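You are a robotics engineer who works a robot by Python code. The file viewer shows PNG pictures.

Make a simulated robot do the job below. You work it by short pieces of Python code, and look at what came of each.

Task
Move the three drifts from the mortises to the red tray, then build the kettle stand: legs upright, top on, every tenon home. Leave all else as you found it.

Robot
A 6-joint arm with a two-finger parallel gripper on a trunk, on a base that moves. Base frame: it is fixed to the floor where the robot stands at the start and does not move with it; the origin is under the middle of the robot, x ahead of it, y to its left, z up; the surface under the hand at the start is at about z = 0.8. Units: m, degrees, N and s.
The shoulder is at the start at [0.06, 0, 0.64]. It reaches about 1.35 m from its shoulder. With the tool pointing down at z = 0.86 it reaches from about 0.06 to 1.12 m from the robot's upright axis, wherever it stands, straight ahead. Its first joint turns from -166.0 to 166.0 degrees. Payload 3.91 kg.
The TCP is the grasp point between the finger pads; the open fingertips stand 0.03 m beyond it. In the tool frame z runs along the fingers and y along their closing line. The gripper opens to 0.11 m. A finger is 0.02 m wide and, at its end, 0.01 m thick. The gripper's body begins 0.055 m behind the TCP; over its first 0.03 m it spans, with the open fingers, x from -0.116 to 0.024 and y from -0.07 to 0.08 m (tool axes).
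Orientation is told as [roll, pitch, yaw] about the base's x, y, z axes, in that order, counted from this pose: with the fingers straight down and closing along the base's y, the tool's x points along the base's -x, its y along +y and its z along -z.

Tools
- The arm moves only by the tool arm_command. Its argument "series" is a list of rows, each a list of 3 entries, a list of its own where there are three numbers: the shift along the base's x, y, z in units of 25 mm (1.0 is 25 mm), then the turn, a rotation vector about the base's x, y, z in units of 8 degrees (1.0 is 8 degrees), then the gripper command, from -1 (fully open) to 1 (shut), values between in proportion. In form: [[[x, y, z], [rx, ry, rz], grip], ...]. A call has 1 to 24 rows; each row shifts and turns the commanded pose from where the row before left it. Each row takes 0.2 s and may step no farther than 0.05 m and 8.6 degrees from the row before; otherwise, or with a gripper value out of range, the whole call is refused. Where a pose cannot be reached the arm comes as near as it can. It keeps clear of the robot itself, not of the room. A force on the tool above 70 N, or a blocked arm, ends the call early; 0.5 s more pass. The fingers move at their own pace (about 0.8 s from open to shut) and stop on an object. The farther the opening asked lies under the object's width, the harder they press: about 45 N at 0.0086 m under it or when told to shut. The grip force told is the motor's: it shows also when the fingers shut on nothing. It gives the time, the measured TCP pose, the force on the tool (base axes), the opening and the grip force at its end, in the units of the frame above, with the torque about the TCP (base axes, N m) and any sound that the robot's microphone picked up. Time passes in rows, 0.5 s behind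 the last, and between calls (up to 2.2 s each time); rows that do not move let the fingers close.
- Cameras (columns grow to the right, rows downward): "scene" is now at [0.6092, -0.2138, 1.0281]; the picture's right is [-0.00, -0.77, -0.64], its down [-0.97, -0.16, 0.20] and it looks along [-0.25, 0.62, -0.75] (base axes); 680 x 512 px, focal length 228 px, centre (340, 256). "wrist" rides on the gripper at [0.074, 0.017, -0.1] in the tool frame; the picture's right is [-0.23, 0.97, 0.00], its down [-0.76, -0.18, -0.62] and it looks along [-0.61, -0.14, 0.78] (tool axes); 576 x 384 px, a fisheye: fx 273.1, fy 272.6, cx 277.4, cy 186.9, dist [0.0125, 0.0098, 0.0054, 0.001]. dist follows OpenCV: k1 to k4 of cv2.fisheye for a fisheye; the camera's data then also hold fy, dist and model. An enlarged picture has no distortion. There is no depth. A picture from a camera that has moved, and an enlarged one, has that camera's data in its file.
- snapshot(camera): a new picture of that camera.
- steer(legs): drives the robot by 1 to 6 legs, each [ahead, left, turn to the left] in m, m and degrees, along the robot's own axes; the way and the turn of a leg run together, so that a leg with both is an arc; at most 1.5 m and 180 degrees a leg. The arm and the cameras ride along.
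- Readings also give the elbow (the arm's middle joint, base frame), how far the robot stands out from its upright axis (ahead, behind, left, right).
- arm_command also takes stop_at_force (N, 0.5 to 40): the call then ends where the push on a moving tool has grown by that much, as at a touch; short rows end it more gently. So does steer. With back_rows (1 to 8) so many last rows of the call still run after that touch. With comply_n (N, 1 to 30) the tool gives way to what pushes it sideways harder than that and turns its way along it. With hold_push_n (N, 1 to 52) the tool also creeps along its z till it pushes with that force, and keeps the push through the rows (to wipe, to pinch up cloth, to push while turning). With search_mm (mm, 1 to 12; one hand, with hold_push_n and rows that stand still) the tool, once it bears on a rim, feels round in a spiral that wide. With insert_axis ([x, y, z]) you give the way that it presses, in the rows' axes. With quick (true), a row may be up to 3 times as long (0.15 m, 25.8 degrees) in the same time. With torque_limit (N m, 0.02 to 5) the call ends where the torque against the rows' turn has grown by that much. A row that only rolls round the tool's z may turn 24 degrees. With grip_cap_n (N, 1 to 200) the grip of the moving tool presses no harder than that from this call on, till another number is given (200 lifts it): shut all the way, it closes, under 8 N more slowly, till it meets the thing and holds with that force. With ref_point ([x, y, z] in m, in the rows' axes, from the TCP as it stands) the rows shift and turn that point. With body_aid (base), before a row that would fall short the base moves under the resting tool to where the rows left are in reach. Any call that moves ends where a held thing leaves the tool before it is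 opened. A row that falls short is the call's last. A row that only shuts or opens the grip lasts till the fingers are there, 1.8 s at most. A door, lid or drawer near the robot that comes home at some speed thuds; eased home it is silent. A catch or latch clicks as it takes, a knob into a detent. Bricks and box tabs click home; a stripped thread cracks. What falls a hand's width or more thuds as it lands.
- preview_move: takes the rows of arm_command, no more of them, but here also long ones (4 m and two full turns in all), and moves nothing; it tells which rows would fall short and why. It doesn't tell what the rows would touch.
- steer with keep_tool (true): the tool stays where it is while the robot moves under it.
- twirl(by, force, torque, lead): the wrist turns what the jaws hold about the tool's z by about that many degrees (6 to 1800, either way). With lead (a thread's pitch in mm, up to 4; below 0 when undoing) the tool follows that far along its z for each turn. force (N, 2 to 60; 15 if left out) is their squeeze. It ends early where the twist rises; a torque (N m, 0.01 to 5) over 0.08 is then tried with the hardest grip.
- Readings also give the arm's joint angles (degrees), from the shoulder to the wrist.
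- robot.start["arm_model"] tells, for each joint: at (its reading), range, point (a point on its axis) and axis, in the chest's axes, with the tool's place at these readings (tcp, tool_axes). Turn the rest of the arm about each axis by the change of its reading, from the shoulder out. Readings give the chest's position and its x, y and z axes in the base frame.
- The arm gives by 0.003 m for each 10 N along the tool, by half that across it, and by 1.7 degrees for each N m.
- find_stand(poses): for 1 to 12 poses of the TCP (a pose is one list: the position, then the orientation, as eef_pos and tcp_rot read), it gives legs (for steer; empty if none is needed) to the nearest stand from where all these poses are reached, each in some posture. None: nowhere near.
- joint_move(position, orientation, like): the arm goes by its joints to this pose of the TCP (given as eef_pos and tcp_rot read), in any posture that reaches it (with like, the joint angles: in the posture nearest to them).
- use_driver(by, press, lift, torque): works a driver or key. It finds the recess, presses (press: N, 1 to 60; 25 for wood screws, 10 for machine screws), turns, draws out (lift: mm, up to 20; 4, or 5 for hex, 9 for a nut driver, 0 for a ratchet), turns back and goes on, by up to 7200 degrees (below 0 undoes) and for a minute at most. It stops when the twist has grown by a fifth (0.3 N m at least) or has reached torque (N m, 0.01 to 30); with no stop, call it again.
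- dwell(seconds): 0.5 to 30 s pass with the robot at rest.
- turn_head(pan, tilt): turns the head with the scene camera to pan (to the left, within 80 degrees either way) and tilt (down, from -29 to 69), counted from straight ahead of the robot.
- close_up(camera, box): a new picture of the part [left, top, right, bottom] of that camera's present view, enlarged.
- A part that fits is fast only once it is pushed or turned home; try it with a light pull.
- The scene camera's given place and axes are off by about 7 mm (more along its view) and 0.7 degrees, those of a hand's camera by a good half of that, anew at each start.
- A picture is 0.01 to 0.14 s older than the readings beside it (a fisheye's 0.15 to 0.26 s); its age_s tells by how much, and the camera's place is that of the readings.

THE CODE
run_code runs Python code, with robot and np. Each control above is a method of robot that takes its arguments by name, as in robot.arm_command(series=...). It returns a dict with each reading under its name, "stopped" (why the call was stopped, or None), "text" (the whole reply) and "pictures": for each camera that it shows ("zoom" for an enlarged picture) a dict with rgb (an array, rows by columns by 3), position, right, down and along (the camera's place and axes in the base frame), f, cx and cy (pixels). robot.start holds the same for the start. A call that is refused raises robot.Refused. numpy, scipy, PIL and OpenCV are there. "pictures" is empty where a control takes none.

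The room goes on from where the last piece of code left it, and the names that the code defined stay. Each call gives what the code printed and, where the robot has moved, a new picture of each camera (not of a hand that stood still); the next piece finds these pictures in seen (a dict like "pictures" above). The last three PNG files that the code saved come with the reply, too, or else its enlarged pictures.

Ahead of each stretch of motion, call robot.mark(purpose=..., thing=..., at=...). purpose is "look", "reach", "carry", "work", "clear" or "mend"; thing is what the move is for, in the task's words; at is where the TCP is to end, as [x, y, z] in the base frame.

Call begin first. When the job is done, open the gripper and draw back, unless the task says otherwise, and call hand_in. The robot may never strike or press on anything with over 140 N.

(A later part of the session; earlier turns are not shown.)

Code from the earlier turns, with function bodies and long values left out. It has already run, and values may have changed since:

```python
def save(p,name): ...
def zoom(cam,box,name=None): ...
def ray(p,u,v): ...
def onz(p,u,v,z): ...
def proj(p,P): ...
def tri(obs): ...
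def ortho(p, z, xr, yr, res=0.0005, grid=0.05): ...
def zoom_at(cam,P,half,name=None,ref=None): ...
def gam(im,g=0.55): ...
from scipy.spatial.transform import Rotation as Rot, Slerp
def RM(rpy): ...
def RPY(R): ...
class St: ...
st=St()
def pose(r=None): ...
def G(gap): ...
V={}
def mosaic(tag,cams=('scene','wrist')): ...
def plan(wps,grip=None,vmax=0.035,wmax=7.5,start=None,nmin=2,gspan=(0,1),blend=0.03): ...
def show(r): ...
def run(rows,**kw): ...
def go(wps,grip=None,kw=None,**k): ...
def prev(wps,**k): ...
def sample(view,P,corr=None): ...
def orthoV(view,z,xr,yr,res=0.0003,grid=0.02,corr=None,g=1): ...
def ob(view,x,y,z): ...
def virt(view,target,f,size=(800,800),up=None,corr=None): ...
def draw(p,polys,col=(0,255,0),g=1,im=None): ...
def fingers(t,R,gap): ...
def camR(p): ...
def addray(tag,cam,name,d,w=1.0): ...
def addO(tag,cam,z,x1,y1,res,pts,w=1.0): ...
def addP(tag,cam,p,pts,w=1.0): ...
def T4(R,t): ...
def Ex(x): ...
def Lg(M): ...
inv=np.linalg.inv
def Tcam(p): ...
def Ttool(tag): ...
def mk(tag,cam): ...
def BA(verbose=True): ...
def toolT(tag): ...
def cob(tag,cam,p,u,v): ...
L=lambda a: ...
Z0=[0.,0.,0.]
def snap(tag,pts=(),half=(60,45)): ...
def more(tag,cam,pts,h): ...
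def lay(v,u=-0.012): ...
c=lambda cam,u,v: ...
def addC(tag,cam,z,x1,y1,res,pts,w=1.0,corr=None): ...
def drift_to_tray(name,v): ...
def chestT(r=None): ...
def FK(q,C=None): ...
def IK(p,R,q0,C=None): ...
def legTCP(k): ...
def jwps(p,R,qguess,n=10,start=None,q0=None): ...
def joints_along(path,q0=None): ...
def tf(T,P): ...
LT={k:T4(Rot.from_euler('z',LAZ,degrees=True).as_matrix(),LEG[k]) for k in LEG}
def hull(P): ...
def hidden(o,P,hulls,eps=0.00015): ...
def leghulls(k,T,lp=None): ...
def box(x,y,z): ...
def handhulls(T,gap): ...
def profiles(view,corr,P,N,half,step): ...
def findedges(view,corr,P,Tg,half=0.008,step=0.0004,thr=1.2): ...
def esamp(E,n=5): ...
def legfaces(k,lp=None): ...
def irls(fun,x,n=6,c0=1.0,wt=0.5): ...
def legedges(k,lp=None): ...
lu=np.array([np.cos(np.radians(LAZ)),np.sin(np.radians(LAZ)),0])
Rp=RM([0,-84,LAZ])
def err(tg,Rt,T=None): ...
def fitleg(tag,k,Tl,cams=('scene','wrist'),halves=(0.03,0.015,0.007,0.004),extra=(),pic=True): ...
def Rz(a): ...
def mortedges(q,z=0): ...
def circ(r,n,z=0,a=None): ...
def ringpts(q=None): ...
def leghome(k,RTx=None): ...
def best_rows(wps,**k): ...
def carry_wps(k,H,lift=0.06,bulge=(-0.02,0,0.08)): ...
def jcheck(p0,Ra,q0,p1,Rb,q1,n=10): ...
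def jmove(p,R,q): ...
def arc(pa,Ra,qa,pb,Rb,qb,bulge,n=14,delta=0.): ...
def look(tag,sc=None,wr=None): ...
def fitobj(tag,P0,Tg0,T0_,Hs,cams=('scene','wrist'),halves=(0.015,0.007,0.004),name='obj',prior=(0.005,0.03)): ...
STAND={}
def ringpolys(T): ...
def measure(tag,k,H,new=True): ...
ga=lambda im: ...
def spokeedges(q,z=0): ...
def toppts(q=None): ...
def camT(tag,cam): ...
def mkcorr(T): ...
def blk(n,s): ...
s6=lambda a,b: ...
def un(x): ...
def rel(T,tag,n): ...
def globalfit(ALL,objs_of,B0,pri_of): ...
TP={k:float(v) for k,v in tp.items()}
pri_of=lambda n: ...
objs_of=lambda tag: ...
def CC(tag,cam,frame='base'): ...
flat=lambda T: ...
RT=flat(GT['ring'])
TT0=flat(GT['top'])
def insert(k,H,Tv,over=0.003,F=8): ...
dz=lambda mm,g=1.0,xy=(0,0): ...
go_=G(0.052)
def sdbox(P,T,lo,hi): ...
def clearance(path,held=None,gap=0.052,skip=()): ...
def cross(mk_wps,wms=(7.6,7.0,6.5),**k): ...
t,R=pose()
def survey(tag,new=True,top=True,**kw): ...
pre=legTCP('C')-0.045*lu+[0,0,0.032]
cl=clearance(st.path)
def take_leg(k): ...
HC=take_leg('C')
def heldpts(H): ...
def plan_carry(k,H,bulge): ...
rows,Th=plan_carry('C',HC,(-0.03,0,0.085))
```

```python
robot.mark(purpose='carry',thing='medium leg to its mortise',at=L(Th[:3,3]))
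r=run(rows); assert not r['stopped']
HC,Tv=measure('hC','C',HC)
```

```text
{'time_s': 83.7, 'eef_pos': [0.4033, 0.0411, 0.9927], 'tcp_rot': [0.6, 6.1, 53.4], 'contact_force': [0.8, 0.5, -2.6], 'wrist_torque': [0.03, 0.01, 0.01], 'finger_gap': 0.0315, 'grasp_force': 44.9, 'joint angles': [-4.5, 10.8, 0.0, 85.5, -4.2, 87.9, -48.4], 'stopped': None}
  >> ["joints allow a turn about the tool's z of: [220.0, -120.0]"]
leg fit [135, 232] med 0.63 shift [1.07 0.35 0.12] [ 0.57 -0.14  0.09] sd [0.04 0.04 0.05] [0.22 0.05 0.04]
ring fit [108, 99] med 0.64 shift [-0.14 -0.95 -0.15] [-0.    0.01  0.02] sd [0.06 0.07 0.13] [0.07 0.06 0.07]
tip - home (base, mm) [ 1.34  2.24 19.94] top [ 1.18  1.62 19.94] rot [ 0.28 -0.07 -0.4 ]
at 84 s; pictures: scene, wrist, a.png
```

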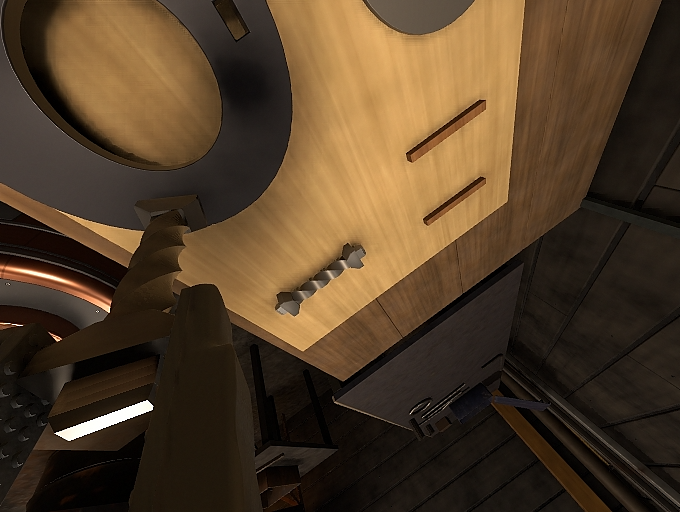

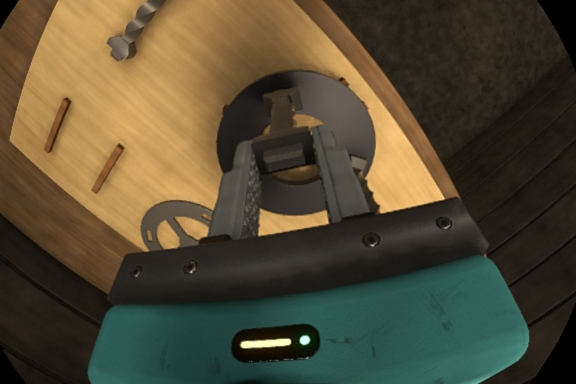

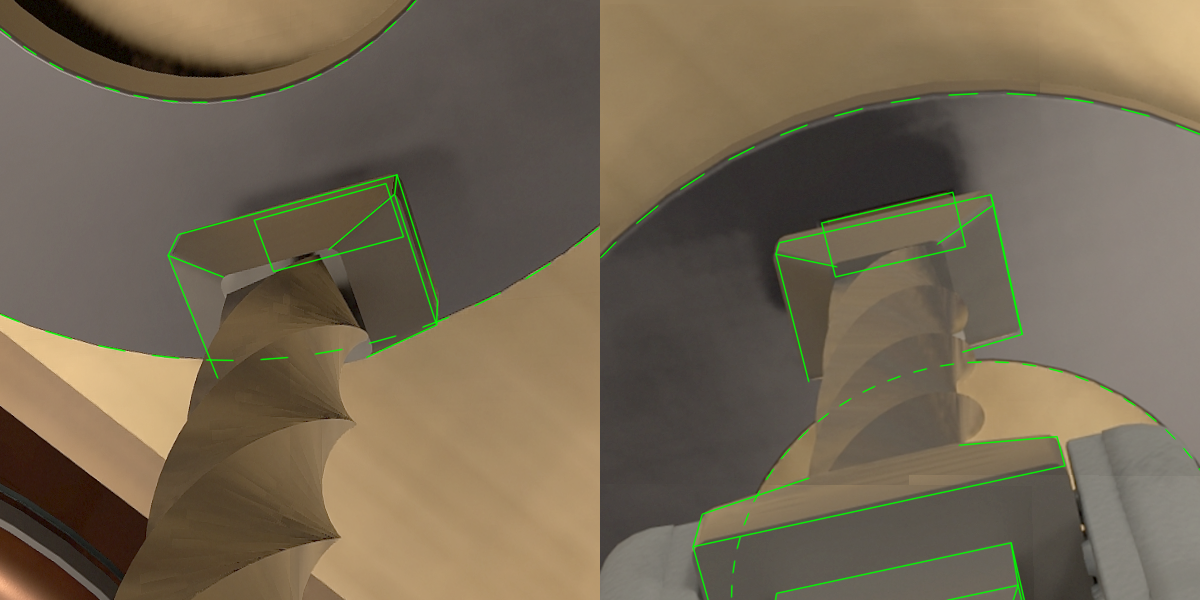

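```python
robot.mark(purpose='work',thing='medium leg into its mortise',at=L((leghome('C')@inv(HC))[:3,3]))
r=insert('C',HC,Tv,over=0.006,F=10)
HC,Tv=measure('iC','C',HC)
```

```text
{'time_s': 86.5, 'eef_pos': [0.4008, 0.0389, 0.9727], 'tcp_rot': [0.7, 6.5, 53.5], 'contact_force': [-0.7, 0.4, -2.0], 'wrist_torque': [0.05, -0.04, 0.04], 'finger_gap': 0.0315, 'grasp_force': 45.3, 'joint angles': [-4.3, 11.0, 0.0, 87.4, -4.4, 86.3, -48.4], 'stopped': "stopped in row 11: the force on the tool changed by as much as was asked; the commanded pose now lies on the row's line, as far along as the tool got"}
  >> ["joints allow a turn about the tool's z of: [220.0, -120.0]", "stopped in row 11: the force on the tool changed by as much as was asked; the commanded pose now lies on the row's line, as far along as the tool got"]
leg fit [137, 229] med 0.64 shift [0.04 0.03 0.38] [-0.27 -0.45  0.02] sd [0.04 0.04 0.05] [0.22 0.05 0.04]
ring fit [82, 74] med 0.63 shift [-0.15 -0.5  -0.17] [ 0.01 -0.01  0.01] sd [0.07 0.07 0.14] [0.07 0.06 0.07]
tip - home (base, mm) [ 0.02 -0.49  0.29] top [ 0.1  -1.35  0.29] rot [ 0.39  0.04 -0.13]
at 87 s; pictures: scene, wrist, a.png
```

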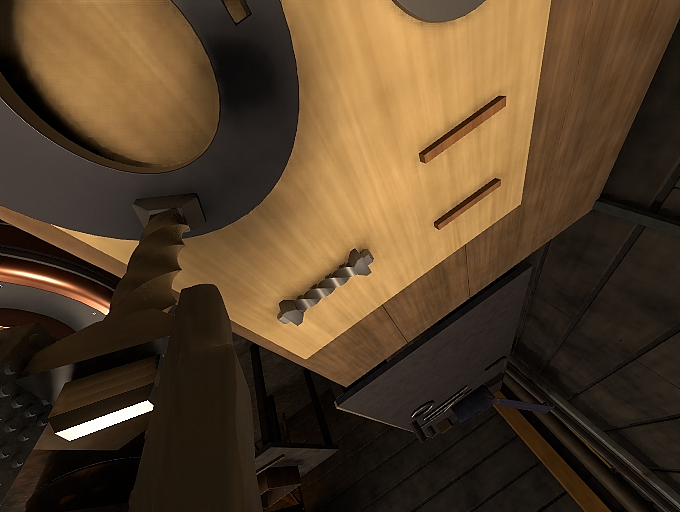

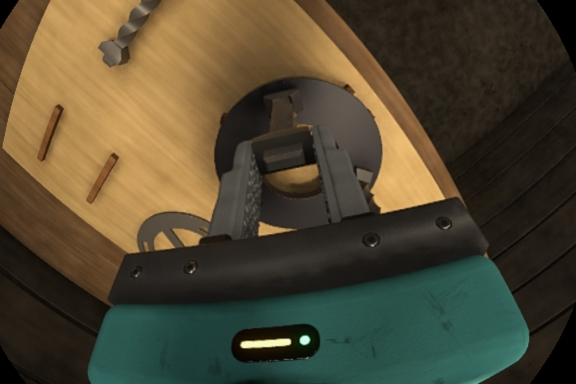

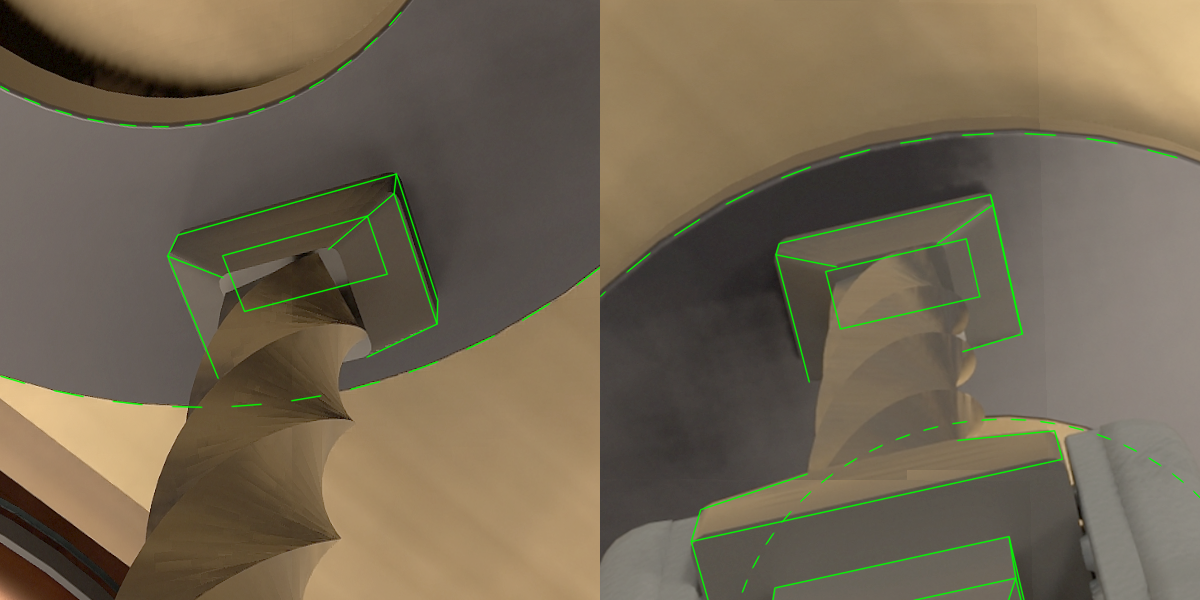

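```python
STAND['C']=True
t,R=pose()
robot.mark(purpose='clear',thing='medium leg',at=L(t+[0,0,0.05]))
r=run([dz(0,go_),dz(0,go_),dz(10,go_),dz(20,go_),dz(20,go_)])
survey('sC',wr=[(205,60),(285,60),(205,135),(285,135),(330,110)])
t,R=pose(); pre=legTCP('B')-0.045*lu+[0,0,0.032]
rows=cross(lambda dl:arc(t,R,st.r['joint angles'],pre,Rp,[15,0,0,135,-12,-40,10],(-0.04,0,0.07),delta=dl))
cl=clearance(st.path); print(cl); save(V['sC']['wrist']['tiles'][4],'a.png')
```

```text
{'time_s': 88.3, 'eef_pos': [0.4019, 0.0385, 1.0195], 'tcp_rot': [0.7, 6.5, 53.5], 'contact_force': [0.0, -0.1, -0.1], 'wrist_torque': [0.03, -0.02, 0.01], 'finger_gap': 0.0522, 'grasp_force': 0.0, 'joint angles': [-4.4, 10.8, 0.0, 82.5, -4.4, 91.3, -48.8], 'stopped': None}
  >> ["joints allow a turn about the tool's z of: [220.0, -120.0]"]
ring fit [116, 133] med 0.7 shift [ 0.03 -0.22  0.71] [ 0.03 -0.05 -0.02] sd [0.06 0.07 0.14] [0.07 0.07 0.06]
numpy/_core/fromnumeric.py:3860: RuntimeWarning: Mean of empty slice.
  return _methods._mean(a, axis=axis, dtype=dtype,
numpy/_core/_methods.py:144: RuntimeWarning: invalid value encountered in scalar divide
  ret = ret.dtype.type(ret / rcount)
leg fit [0] med nan shift [0. 0. 0.] [0. 0. 0.] sd [5. 5. 5.] [2.86 2.86 2.86]
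A foot [-0. -0.  0.] top [-0. -0. -0.] rot [-0.  0. -0.]
leg fit [229, 245] med 0.85 shift [ 0.52 -0.67 -0.44] [0.45 0.24 0.11] sd [0.07 0.05 0.06] [0.2  0.06 0.05]
C foot [ 0.06 -0.87 -0.52] top [ 0.52 -0.62 -0.52] rot [-0.13  0.23 -0.45]
7.6 16 ......########.......
7.0 18 .......########......
6.5 19 .......########......
(8, 7.6, np.float64(-0.07500000000000084)) every row is in reach
{'table': (0.047, 'finger', 15), 'board': (0.035, 'finger', 15), 'ring': (0.081, 'body', 11), 'A': (0.077, 'finger', 0), 'B': (0.024, 'finger', 14), 'C': (0.008, 'finger', 2)}
at 88 s; pictures: scene, wrist, a.png
```

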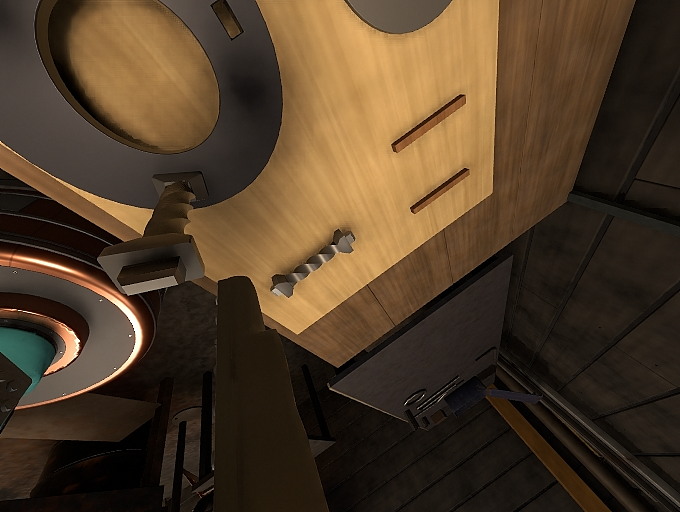

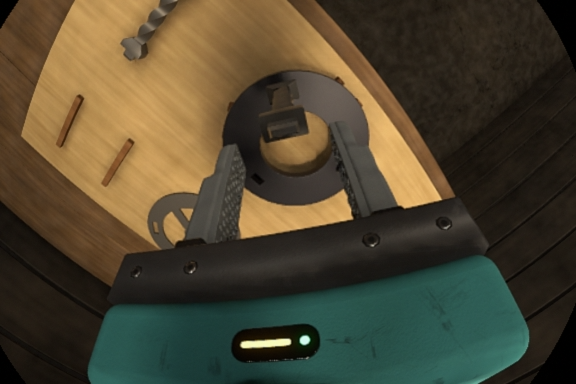

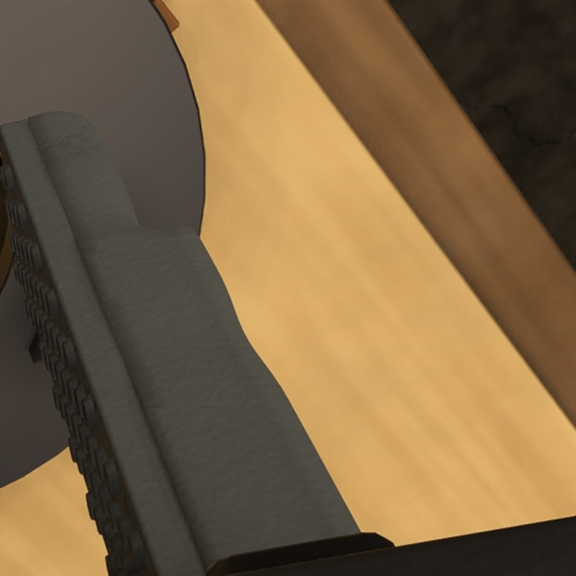

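```python
def clearance(path,held=None,gap=0.052,skip=()):
    pts=[([x_,s*(gap/2+y_),z_],0,'finger') for x_ in(-.01,.01) for s in(1,-1) for y_ in(0,.016) for z_ in(.03,.01,-.01,-.03)]
    pts+=[([x_,y_,z_],0,'body') for x_ in(-.03,0,.024) for y_ in np.linspace(-.085,.085,9) for z_ in(-.055,-.085,-.12)]+[([.08,.014,-.115],.035,'cam'),([-.07,-.035,-.065],.045,'head'),([-.085,0,-.13],.04,'head'),([0,0,-.2],.06,'wrist')]
    if held is not None: pts+=[(p_,r_,'held') for p_,r_ in held]
    P0=np.array([p_[0] for p_ in pts]); rad=np.array([p_[1] for p_ in pts]); best={}
    obs={'table':(LT['B'],[-.122,-1,-.06],[1,1,-.0215]),'board':(LT['B'],[-.103,-.125,-.03],[.35,.55,-.0097]),'ring':(RT,[-.08,-.08,-.03],[.08,.08,0])}
    for k in 'ABC':
        if k not in skip: obs[k]=(leghome(k) if k in STAND else LT[k],[-.0665,-.016,-.01],[.0665,.016,.01])
    for i,(p,R) in enumerate(path):
        P=P0@R.T+p; Pn=P0@path[min(i+1,len(path)-1)][1].T+path[min(i+1,len(path)-1)][0]
        for Q in (P,(2*P+Pn)/3,(P+2*Pn)/3):
          for n,o in obs.items():
            dd=sdbox(Q,*o)-rad; j=dd.argmin()
            if n not in best or dd[j]<best[n][0]: best[n]=(round(float(dd[j]),3),pts[j][2],i)
    return best
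t1=t+[0,-0.05,0.012]
rows=cross(lambda dl:[(t1,R)]+arc(t1,R,st.r['joint angles'],pre,Rp,[15,0,0,135,-12,-40,10],(-0.04,-0.02,0.07),delta=dl))
cl=clearance(st.path); print(cl); assert min(v[0] for v in cl.values())>0.018
robot.mark(purpose='reach',thing='narrow leg',at=L(legTCP('B')))
r=run(rows); assert not r['stopped'] and abs(r['joint angles'][4])<40
HB=take_leg('B')
```

```text
7.6 18 ........#####........
7.0 19 ......#########......
6.5 21 ......########.......
(9, 7.0, np.float64(-8.881784197001252e-16)) every row is in reach
{'table': (0.047, 'finger', 18), 'board': (0.035, 'finger', 18), 'ring': (0.088, 'body', 15), 'A': (0.085, 'finger', 0), 'B': (0.023, 'finger', 16), 'C': (0.025, 'finger', 0)}
{'time_s': 92.7, 'eef_pos': [0.298, -0.1177, 0.8642], 'tcp_rot': [-1.5, -84.2, -4.8], 'contact_force': [0.1, -0.2, -1.0], 'wrist_torque': [-0.01, -0.04, 0.03], 'finger_gap': 0.0522, 'grasp_force': 0.1, 'joint angles': [14.0, -7.4, 0.0, 141.4, -11.8, -39.0, 8.4], 'stopped': None}
  >> ["joints allow a turn about the tool's z of: [160.0, -180.0]"]
leg fit [212] med 0.27 shift [ 0.12 -0.12 -0.15] [ 0.14 -0.12 -0.15] sd [0.28 0.1  0.21] [0.35 0.11 0.06]
seen off [ 0.1194  0.0048 -0.2563]
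{'time_s': 94.3, 'eef_pos': [0.3432, -0.1214, 0.8317], 'tcp_rot': [0.6, -83.8, -7.2], 'contact_force': [-0.3, -0.9, 0.3], 'wrist_torque': [0.0, 0.0, 0.02], 'finger_gap': 0.0522, 'grasp_force': 0.0, 'joint angles': [13.2, -0.4, 0.0, 138.7, -9.9, -42.5, 6.6], 'stopped': None}
  >> ["joints allow a turn about the tool's z of: [160.0, -180.0]"]
leg fit [232] med 0.32 shift [ 0.05 -0.44  0.07] [ 0.1  -0.02 -0.27] sd [0.13 0.07 0.11] [0.25 0.08 0.05]
block in tool [ 4.4351 -0.6345 18.5399] [-0.111   0.001   0.9938]
{'time_s': 96.0, 'eef_pos': [0.3428, -0.124, 0.831], 'tcp_rot': [-0.3, -84.0, -6.1], 'contact_force': [0.5, -0.7, 0.7], 'wrist_torque': [-0.09, -0.21, -0.06], 'finger_gap': 0.0313, 'grasp_force': 45.1, 'joint angles': [13.3, -0.3, 0.0, 138.7, -9.8, -42.9, 6.5], 'stopped': None}
  >> ['mean force: [0.65, -0.54, 0.35]', "joints allow a turn about the tool's z of: [160.0, -180.0]"]
leg fit [159] med 0.19 shift [-0.48  0.33 -0.34] [-0.07  0.29 -0.03] sd [0.18 0.1  0.15] [0.3  0.11 0.07]
block in tool [ 4.5706  0.3536 18.0742] [-0.106   0.0005  0.9944]
at 96 s; pictures: scene, wrist, a.png
```

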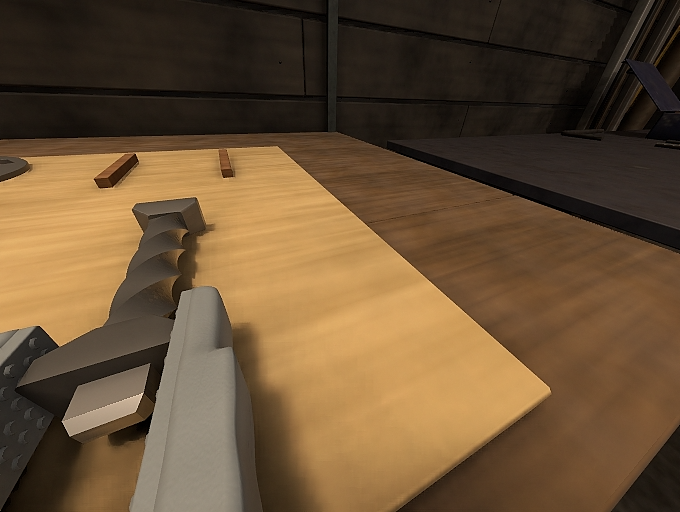

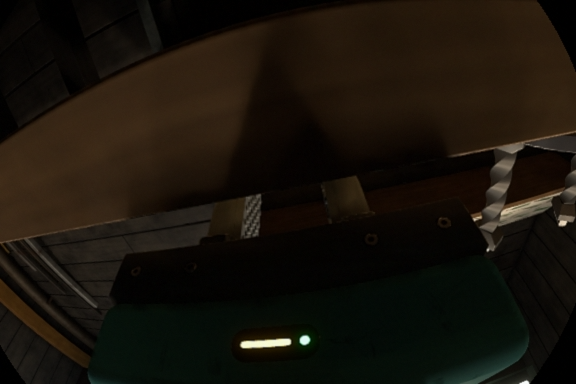

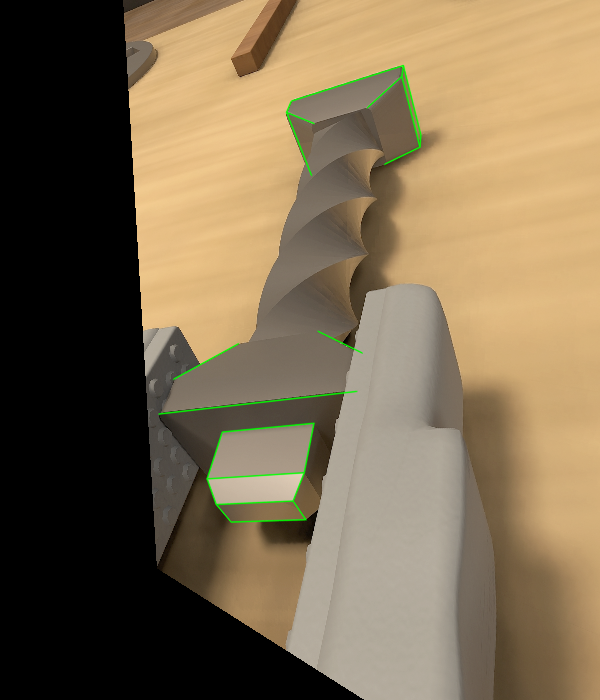

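```python
rows,Th=plan_carry('B',HB,(0.0,-0.05,0.09)); joints_along(st.path)
```

```text
7.6 18 .......#####.........
7.0 18 ......#######........
6.5 19 ......#######........
(7, 7.0, np.float64(-0.1500000000000008)) every row is in reach
{'table': (0.029, 'cam', 0), 'board': (0.034, 'cam', 1), 'ring': (0.021, 'held', 14), 'A': (0.076, 'finger', 14), 'C': (0.067, 'body', 3)}
home {'table': (0.136, 'finger', 0), 'board': (0.124, 'finger', 0), 'ring': (0.093, 'finger', 0), 'A': (0.073, 'finger', 0), 'C': (0.073, 'finger', 0)}
[ 0.343 -0.124  0.845] [ 0.99 -0.11 -0.1 ] [ 13.  -1. 138. -10. -41.   7.] cam [ 0.23  -0.097  0.776] foot [ 0.478 -0.139  0.838]
[ 0.343 -0.124  0.872] [ 0.99 -0.11 -0.1 ] [ 13.  -3. 136. -11. -38.   8.] cam [ 0.23  -0.097  0.804] foot [ 0.478 -0.139  0.866]
[ 0.357 -0.128  0.898] [ 0.98 -0.12 -0.14] [ 13.  -4. 133. -11. -31.   9.] cam [ 0.242 -0.1    0.833] foot [ 0.491 -0.145  0.886]
[ 0.386 -0.138  0.913] [ 0.96 -0.14 -0.22] [ 13.  -3. 128. -11. -23.   9.] cam [ 0.267 -0.106  0.859] foot [ 0.519 -0.157  0.891]
[ 0.415 -0.145  0.93 ] [ 0.94 -0.17 -0.31] [ 12.  -1. 122.  -9. -13.   9.] cam [ 0.293 -0.109  0.887] foot [ 0.544 -0.168  0.895]
[ 0.443 -0.149  0.949] [ 0.89 -0.18 -0.41] [ 12.   0. 116.  -3.  -2.   4.] cam [ 0.318 -0.108  0.92 ] foot [ 0.567 -0.174  0.9  ]
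[ 0.467 -0.147  0.966] [ 0.84 -0.18 -0.52] [ 11.   2. 109.  -9.  10.  11.] cam [ 0.34  -0.104  0.953] foot [ 0.584 -0.173  0.903]
[ 0.485 -0.14   0.981] [ 0.77 -0.18 -0.62] [ 10.   4. 103.  -7.  21.  10.] cam [ 0.358 -0.095  0.984] foot [ 0.594 -0.165  0.904]
[ 0.499 -0.128  0.994] [ 0.69 -0.16 -0.7 ] [ 9.  6. 97. -6. 31. 10.] cam [ 0.374 -0.082  1.013] foot [ 0.598 -0.151  0.904]
[ 0.508 -0.11   1.004] [ 0.61 -0.13 -0.78] [ 7.  9. 92. -5. 41. 10.] cam [ 0.386 -0.066  1.039] foot [ 0.596 -0.13   0.902]
[ 0.514 -0.089  1.011] [ 0.51 -0.11 -0.85] [ 6. 11. 87. -4. 51. 11.] cam [ 0.397 -0.047  1.061] foot [ 0.59  -0.105  0.899]
[ 0.517 -0.064  1.016] [ 0.41 -0.08 -0.91] [ 4. 13. 83. -3. 60. 11.] cam [ 0.406 -0.025  1.08 ] foot [ 0.58  -0.076  0.896]
[ 0.518 -0.036  1.019] [ 0.3  -0.05 -0.95] [ 2. 15. 78. -2. 69. 11.] cam [ 0.415 -0.001  1.096] foot [ 0.567 -0.044  0.892]
[ 0.517 -0.006  1.019] [ 0.19 -0.02 -0.98] [ 0. 17. 75. -1. 77. 11.] cam [0.422 0.025 1.109] foot [ 0.551 -0.011  0.887]
[0.514 0.026 1.017] [ 0.08 -0.   -1.  ] [-2. 20. 71. -0. 85. 11.] cam [0.43  0.053 1.118] foot [0.533 0.024 0.882]
[0.51  0.059 1.013] [-0.04  0.01 -1.  ] [-4. 22. 68.  1. 92. 12.] cam [0.436 0.083 1.123] foot [0.513 0.059 0.877]
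[0.507 0.08  1.004] [-0.1   0.01 -0.99] [-5. 23. 67.  1. 95. 12.] cam [0.441 0.101 1.118] foot [0.501 0.08  0.868]
[0.507 0.08  0.99 ] [-0.11  0.01 -0.99] [-5. 23. 69.  1. 94. 12.] cam [0.441 0.101 1.105] foot [0.501 0.08  0.854]
at 96 s; pictures: scene, wrist
```

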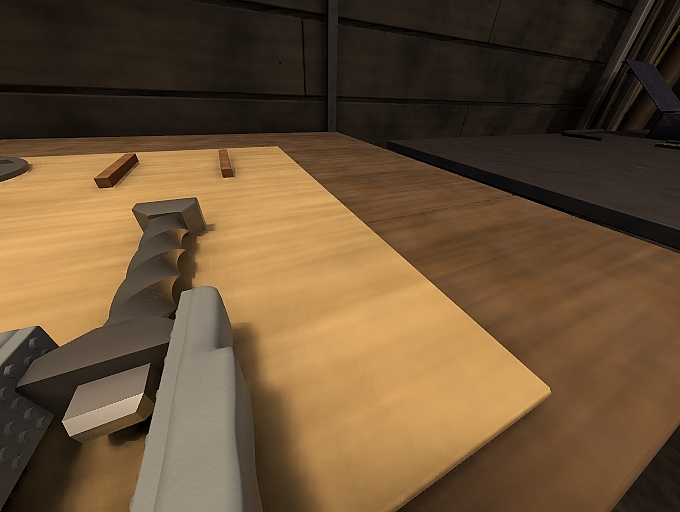

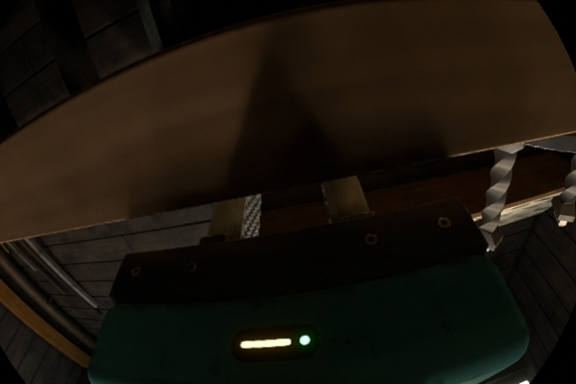

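```python
robot.mark(purpose='carry',thing='narrow leg to its mortise',at=L(Th[:3,3]))
r=run(rows); assert not r['stopped']
wrB=[(205,60),(285,60),(205,135),(285,135),(190,0),(270,0)]; scB=[(i,j) for i in range(2) for j in range(1,5)]+[(2,2),(2,3)]
look('hB',sc=scB,wr=wrB); HB,Tv=measure('hB','B',HB,new=False)
```

```text
{'time_s': 100.9, 'eef_pos': [0.5073, 0.082, 0.99], 'tcp_rot': [0.1, 6.3, -6.3], 'contact_force': [0.1, 0.2, -2.2], 'wrist_torque': [0.03, -0.02, 0.0], 'finger_gap': 0.0313, 'grasp_force': 44.7, 'joint angles': [-5.3, 22.5, 0.0, 69.4, 1.4, 93.9, 12.0], 'stopped': None}
  >> ["joints allow a turn about the tool's z of: [160.0, -180.0]"]
leg fit [159, 232] med 0.75 shift [ 0.75  0.36 -0.38] [0.45 0.02 0.02] sd [0.04 0.04 0.05] [0.22 0.04 0.04]
ring fit [101, 96] med 0.46 shift [-0.15 -0.64  0.48] [-0.01  0.01 -0.  ] sd [0.07 0.06 0.13] [0.06 0.06 0.07]
tip - home (base, mm) [-0.6   3.12 18.9 ] top [-0.12  2.78 18.9 ] rot [ 0.15  0.22 -0.48]
at 101 s; pictures: scene, wrist, a.png
```

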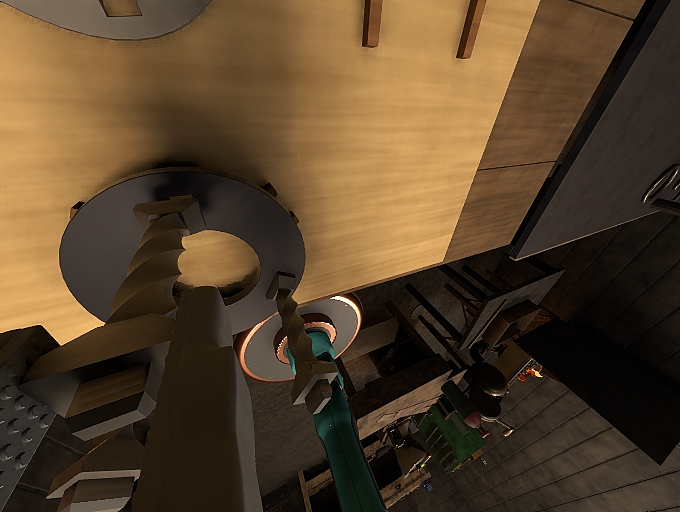

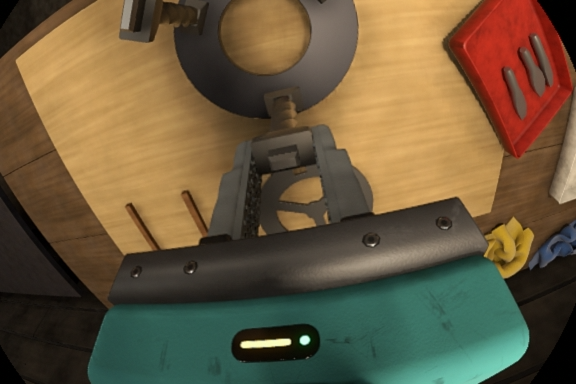

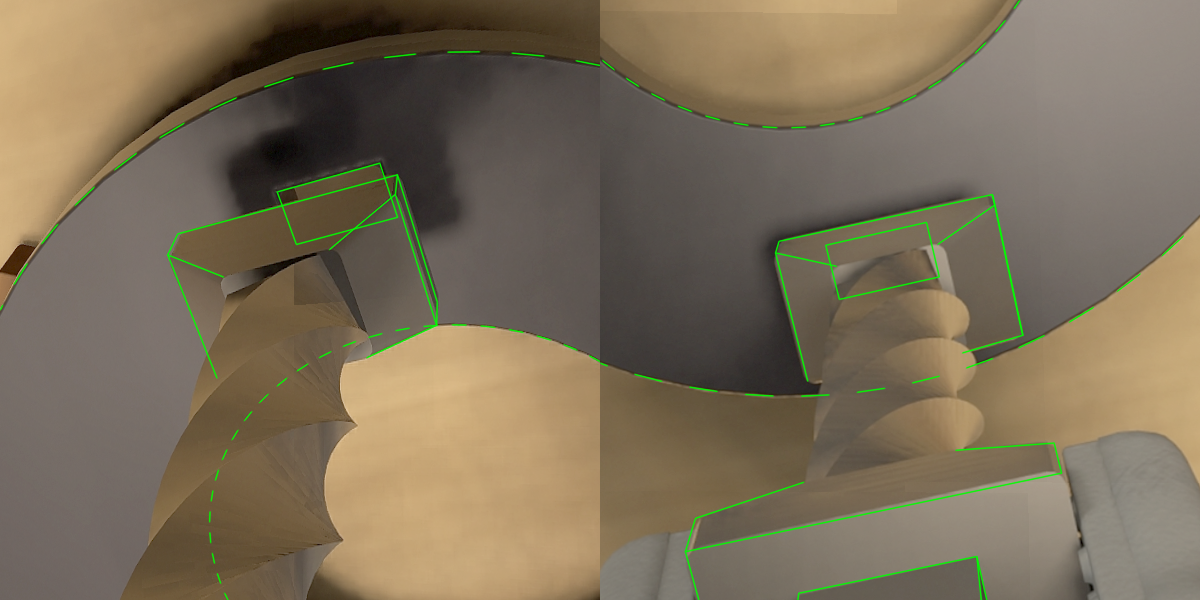

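```python
robot.mark(purpose='work',thing='narrow leg into its mortise',at=L((leghome('B')@inv(HB))[:3,3]))
r=insert('B',HB,Tv,over=0.006,F=10)
look('iB',sc=scB,wr=wrB); HB,Tv=measure('iB','B',HB,new=False)
```

```text
{'time_s': 103.8, 'eef_pos': [0.5065, 0.078, 0.9728], 'tcp_rot': [0.5, 6.0, -5.8], 'contact_force': [-0.1, 1.5, -0.6], 'wrist_torque': [0.12, 0.04, 0.0], 'finger_gap': 0.0313, 'grasp_force': 45.0, 'joint angles': [-5.0, 22.3, 0.0, 71.5, 1.7, 91.8, 11.1], 'stopped': "stopped in row 11: the force on the tool changed by as much as was asked; the commanded pose now lies on the row's line, as far along as the tool got"}
  >> ["joints allow a turn about the tool's z of: [160.0, -180.0]", "stopped in row 11: the force on the tool changed by as much as was asked; the commanded pose now lies on the row's line, as far along as the tool got"]
leg fit [159, 235] med 0.79 shift [ 0.04 -0.05  0.08] [ 0.18 -0.07 -0.03] sd [0.04 0.04 0.04] [0.21 0.04 0.04]
ring fit [85, 93] med 0.56 shift [0.17 0.23 0.23] [-0.01  0.01 -0.  ] sd [0.07 0.06 0.13] [0.06 0.06 0.07]
tip - home (base, mm) [-0.3  -0.25  0.33] top [-0.43 -1.33  0.33] rot [ 0.49 -0.06 -0.2 ]
at 104 s; pictures: scene, wrist, a.png
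```

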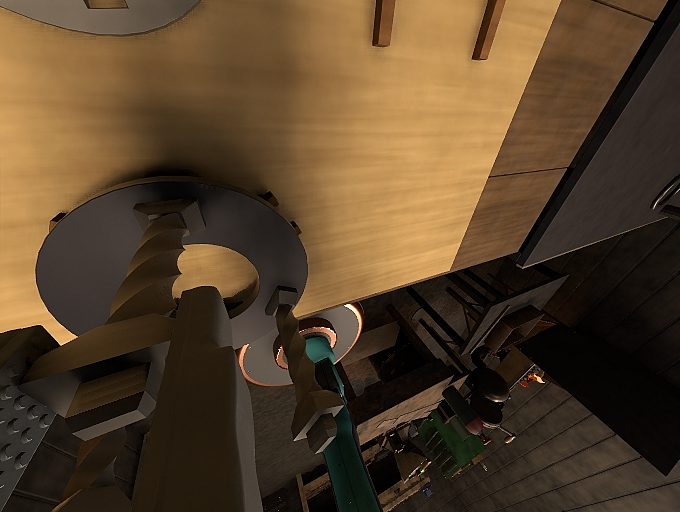

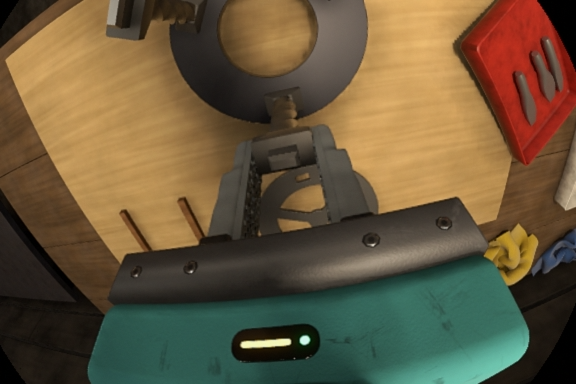

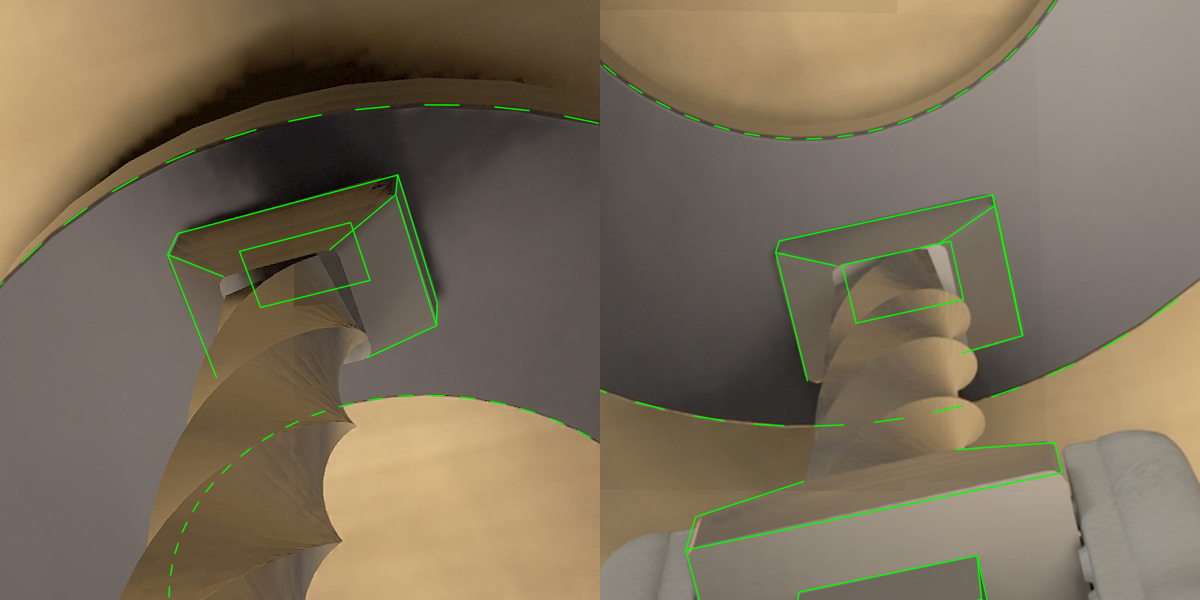

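```python
STAND['B']=True
t,R=pose()
robot.mark(purpose='clear',thing='narrow leg',at=L(t+[0,0,0.05]))
r=run([dz(0,go_),dz(0,go_),dz(10,go_),dz(20,go_),dz(20,go_)])
Tv,LS=survey('sB',sc=scB+[(0,0),(1,0)],wr=wrB+[(110,0),(330,0),(250,150)])
Tt_=fitobj('sB',*toppts(),inv(Tv)@TT0,handhulls(np.eye(4),0.052)+leghulls('B',inv(Tv)@leghome('B')),name='top')
# tool pose in the top's frame: on the spoke at 300 deg, hub toward the tool's -x
GTOP=T4(Rz(300),Z0)@T4(RM([0,0,180]),[0.0238,0,0.03-0.0046])
Tg=TT0@GTOP; print(Tg[:3,3],RPY(Tg[:3,:3]))
t,R=pose(); wps=[(t+[0.06,0,0.005],RM([0,4,-20])),(Tg[:3,3]+[0,0,0.09],Tg[:3,:3]),(Tg[:3,3]+[0,0,0.022],Tg[:3,:3])]
prev(wps); print(clearance(st.path))
p=virt(V['sB']['scene'],[0.436,0.088,0.92],900,(900,800),up=[0,0,1],corr=CC('sB','scene')); save(gam(p['rgb'],0.55),'a.png')
```

```text
{'time_s': 105.6, 'eef_pos': [0.5073, 0.0777, 1.0208], 'tcp_rot': [0.0, 6.0, -6.0], 'contact_force': [0.5, -0.2, 0.9], 'wrist_torque': [-0.02, 0.0, 0.01], 'finger_gap': 0.0525, 'grasp_force': 0.1, 'joint angles': [-5.1, 22.8, 0.0, 65.7, 1.2, 97.2, 11.4], 'stopped': None}
  >> ["joints allow a turn about the tool's z of: [160.0, -180.0]"]
ring fit [101, 104] med 0.8 shift [ 0.49 -0.39  1.38] [-0.03 -0.03  0.  ] sd [0.07 0.08 0.17] [0.07 0.06 0.07]
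leg fit [186, 52] med 0.35 shift [ 0.45 -0.23 -0.08] [-0.14  0.08  0.1 ] sd [0.13 0.08 0.14] [0.37 0.13 0.07]
A foot [-0.19  0.09 -0.45] top [-0.31 -0.15 -0.45] rot [ 0.12 -0.06  0.14]
leg fit [115, 220] med 0.79 shift [ 0.51 -0.06 -0.96] [-0.32 -0.68  0.11] sd [0.09 0.08 0.08] [0.33 0.07 0.07]
C foot [-0.22 -0.23 -0.5 ] top [-0.85 -1.45 -0.51] rot [ 0.61 -0.31  0.32]
leg fit [244, 259] med 0.99 shift [-0.13 -0.44 -0.31] [0.24 0.17 0.13] sd [0.07 0.04 0.05] [0.21 0.05 0.04]
B foot [-0.51 -0.26  0.13] top [-0.19 -0.57  0.13] rot [ 0.15  0.16 -0.24]
top fit [34, 114] med 0.22 shift [0.25 0.15 1.73] [0.   0.01 0.01] sd [0.14 0.11 0.28] [0.07 0.07 0.06]
[0.6516 0.0903 0.8445] [  0.       0.     -58.6608]
11 rows: every row is in reach
{'table': (0.033, 'finger', 10), 'board': (0.022, 'finger', 10), 'ring': (0.092, 'body', 10), 'A': (0.091, 'finger', 0), 'B': (0.027, 'finger', 0), 'C': (0.088, 'finger', 0)}
at 106 s; pictures: scene, wrist, a.png
```

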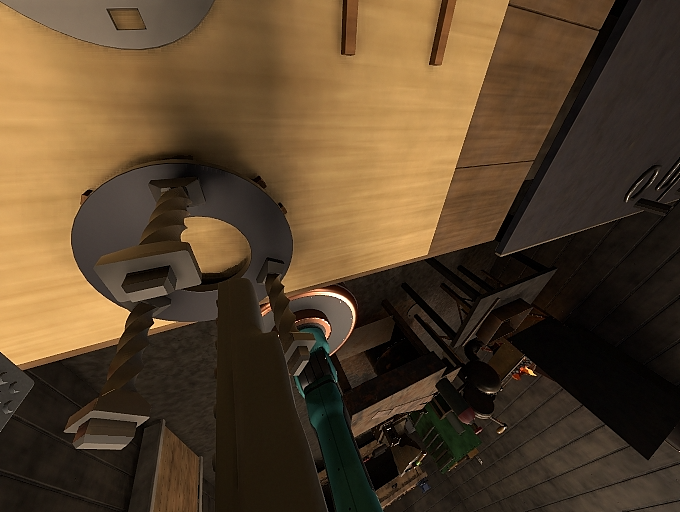

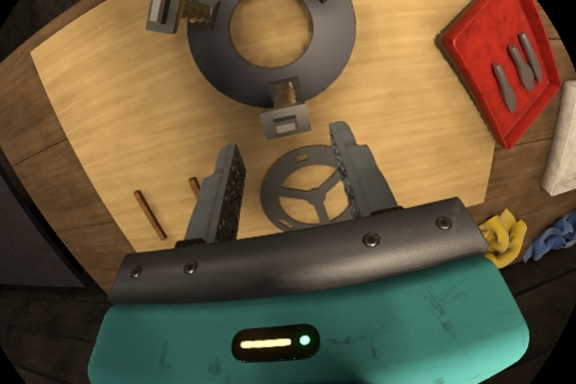

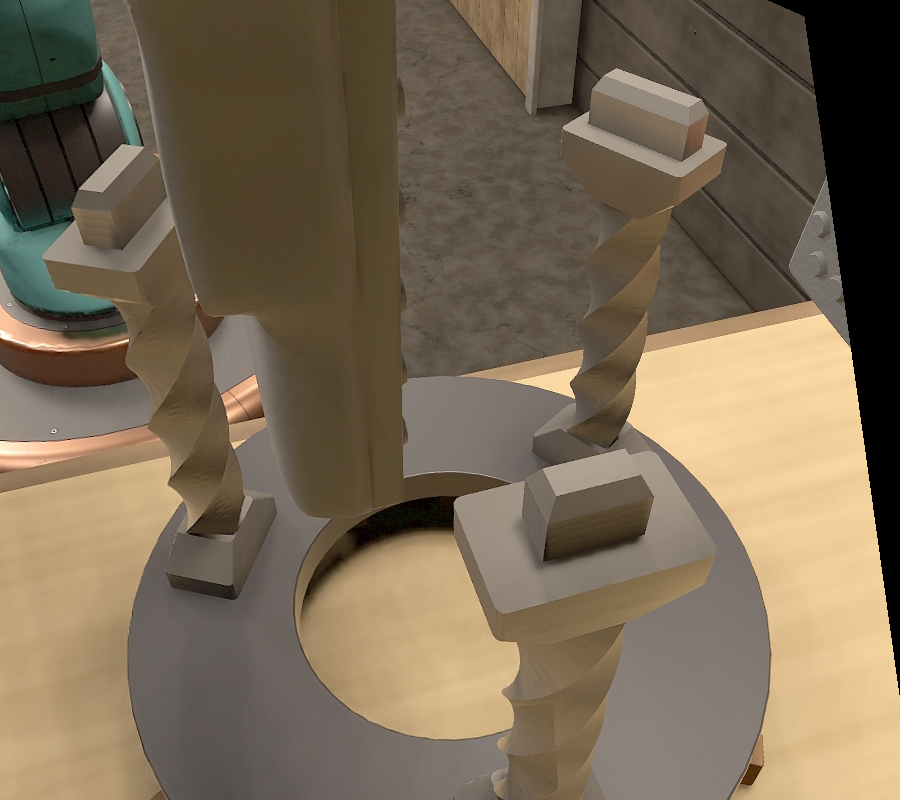

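```python
robot.mark(purpose='reach',thing='top',at=L(Tg[:3,3]))
r=go(wps,grip=G(0.027))
def toppolys(T,z=0):
    a=np.linspace(0,2*np.pi,121); return [tf(T,circ(TP[k],0,z,a=a)[0][i:i+2]) for k in('ro','ri') for i in range(0,120,2)]+list(tf(T,mortedges(TP,z)))
scT=[(i,j) for i in range(3) for j in range(4)]; wrT=[(u,v) for u in(130,210,290,370) for v in(55,135)]
def show2(tag,target,polys,fs=(500,750),name='a.png',size=(700,600)):
    ims=[]
    for cam,f in zip(('scene','wrist'),fs):
        p=virt(V[tag][cam],target[cam] if isinstance(target,dict) else target,f,size,corr=CC(tag,cam,'tool')); ims.append(draw(p,polys,g=0.6))
    save(np.hstack(ims),name)
look('preT',sc=scT,wr=wrT)
HT=fitobj('preT',*toppts(),inv(toolT('preT'))@TT0,handhulls(np.eye(4),0.027),halves=(0.025,0.012,0.006,0.004),name='top')
Tv=TT0@inv(HT); print(err(Tg[:3,3],Tg[:3,:3],Tv))
show2('preT',dict(scene=[-0.02,-0.03,0.05],wrist=[0,0,0.04]),toppolys(HT))
```

```text
{'time_s': 108.6, 'eef_pos': [0.6507, 0.0909, 0.8668], 'tcp_rot': [-0.1, -0.1, -58.7], 'contact_force': [-0.1, -1.1, -0.1], 'wrist_torque': [0.02, 0.01, 0.01], 'finger_gap': 0.0263, 'grasp_force': 0.1, 'joint angles': [-5.3, 36.7, 0.0, 59.1, -0.1, 83.8, 64.2], 'stopped': None}
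  >> ["joints allow a turn about the tool's z of: [100.0, -230.0]"]
top fit [77, 119] med 1.28 shift [0.23 0.   0.42] [-0.01 -0.01 -0.06] sd [0.06 0.05 0.09] [0.06 0.06 0.05]
(array([-0.29,  0.27, 21.41]), array([-0.07, -0.  ,  0.1 ]))
at 109 s; pictures: scene, wrist, a.png
```

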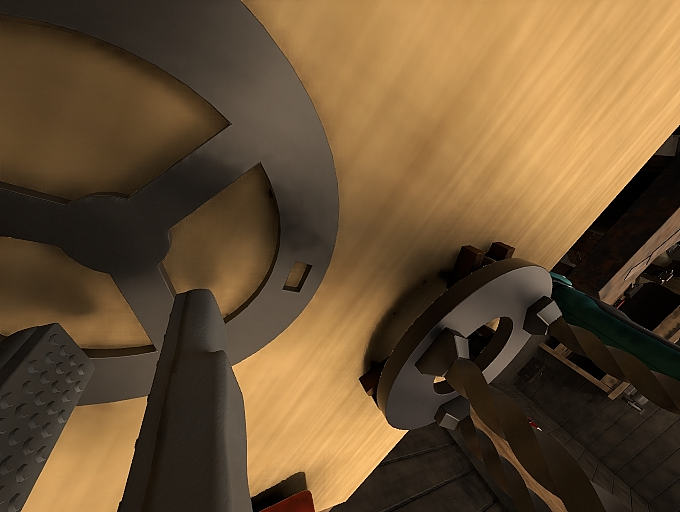

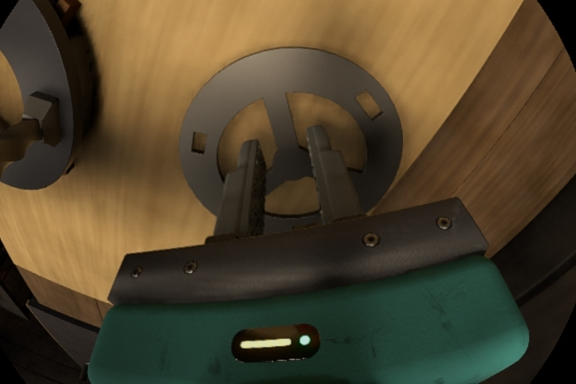

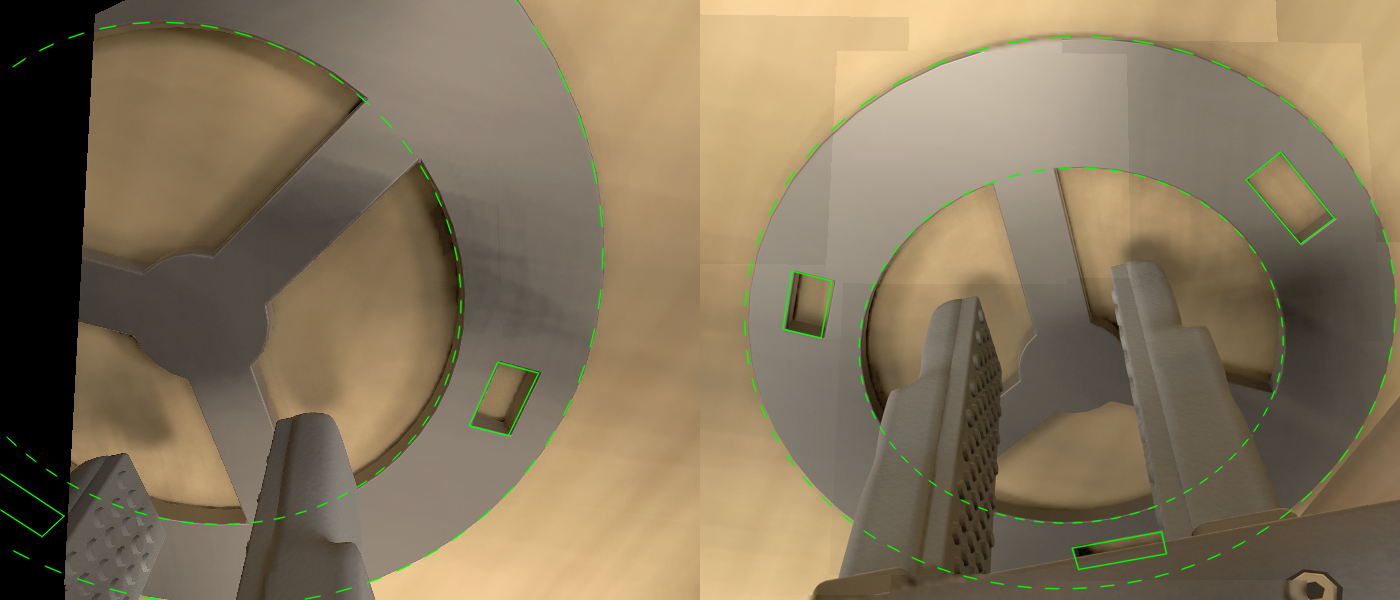

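```python
r=go([(Tg[:3,3]-[0,0,0.004],Tg[:3,:3])],start=(Tv[:3,3],Tv[:3,:3]),vmax=0.004,kw=dict(stop_at_force=3))
look('atT',sc=scT,wr=wrT)
HT=fitobj('atT',*toppts(),inv(toolT('atT'))@TT0,handhulls(np.eye(4),0.027),halves=(0.025,0.012,0.006,0.004),name='top')
Tv=TT0@inv(HT); print(err(Tg[:3,3],Tg[:3,:3],Tv),HT[:3,3]*1e3)
show2('atT',dict(scene=[-0.01,-0.01,0.028],wrist=[0,0,0.028]),toppolys(HT),fs=(900,1500))
```

```text
{'time_s': 110.9, 'eef_pos': [0.6521, 0.0901, 0.8452], 'tcp_rot': [-0.1, -0.1, -58.7], 'contact_force': [0.0, 1.2, 0.8], 'wrist_torque': [0.01, 0.06, -0.03], 'finger_gap': 0.0263, 'grasp_force': 0.0, 'joint angles': [-5.3, 36.8, 0.0, 61.2, -0.1, 81.6, 64.2], 'stopped': "stopped in row 8: the force on the tool changed by as much as was asked; the commanded pose now lies on the row's line, as far along as the tool got"}
  >> ["joints allow a turn about the tool's z of: [100.0, -230.0]", "stopped in row 8: the force on the tool changed by as much as was asked; the commanded pose now lies on the row's line, as far along as the tool got"]
top fit [52, 118] med 1.15 shift [-0.8   0.39  0.45] [-0.   -0.01 -0.05] sd [0.05 0.05 0.1 ] [0.06 0.06 0.05]
(array([-1.04,  0.19,  0.11]), array([-0.06,  0.07,  0.08])) [-24.5012   0.7912  25.5181]
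at 111 s; pictures: scene, wrist, a.png
```

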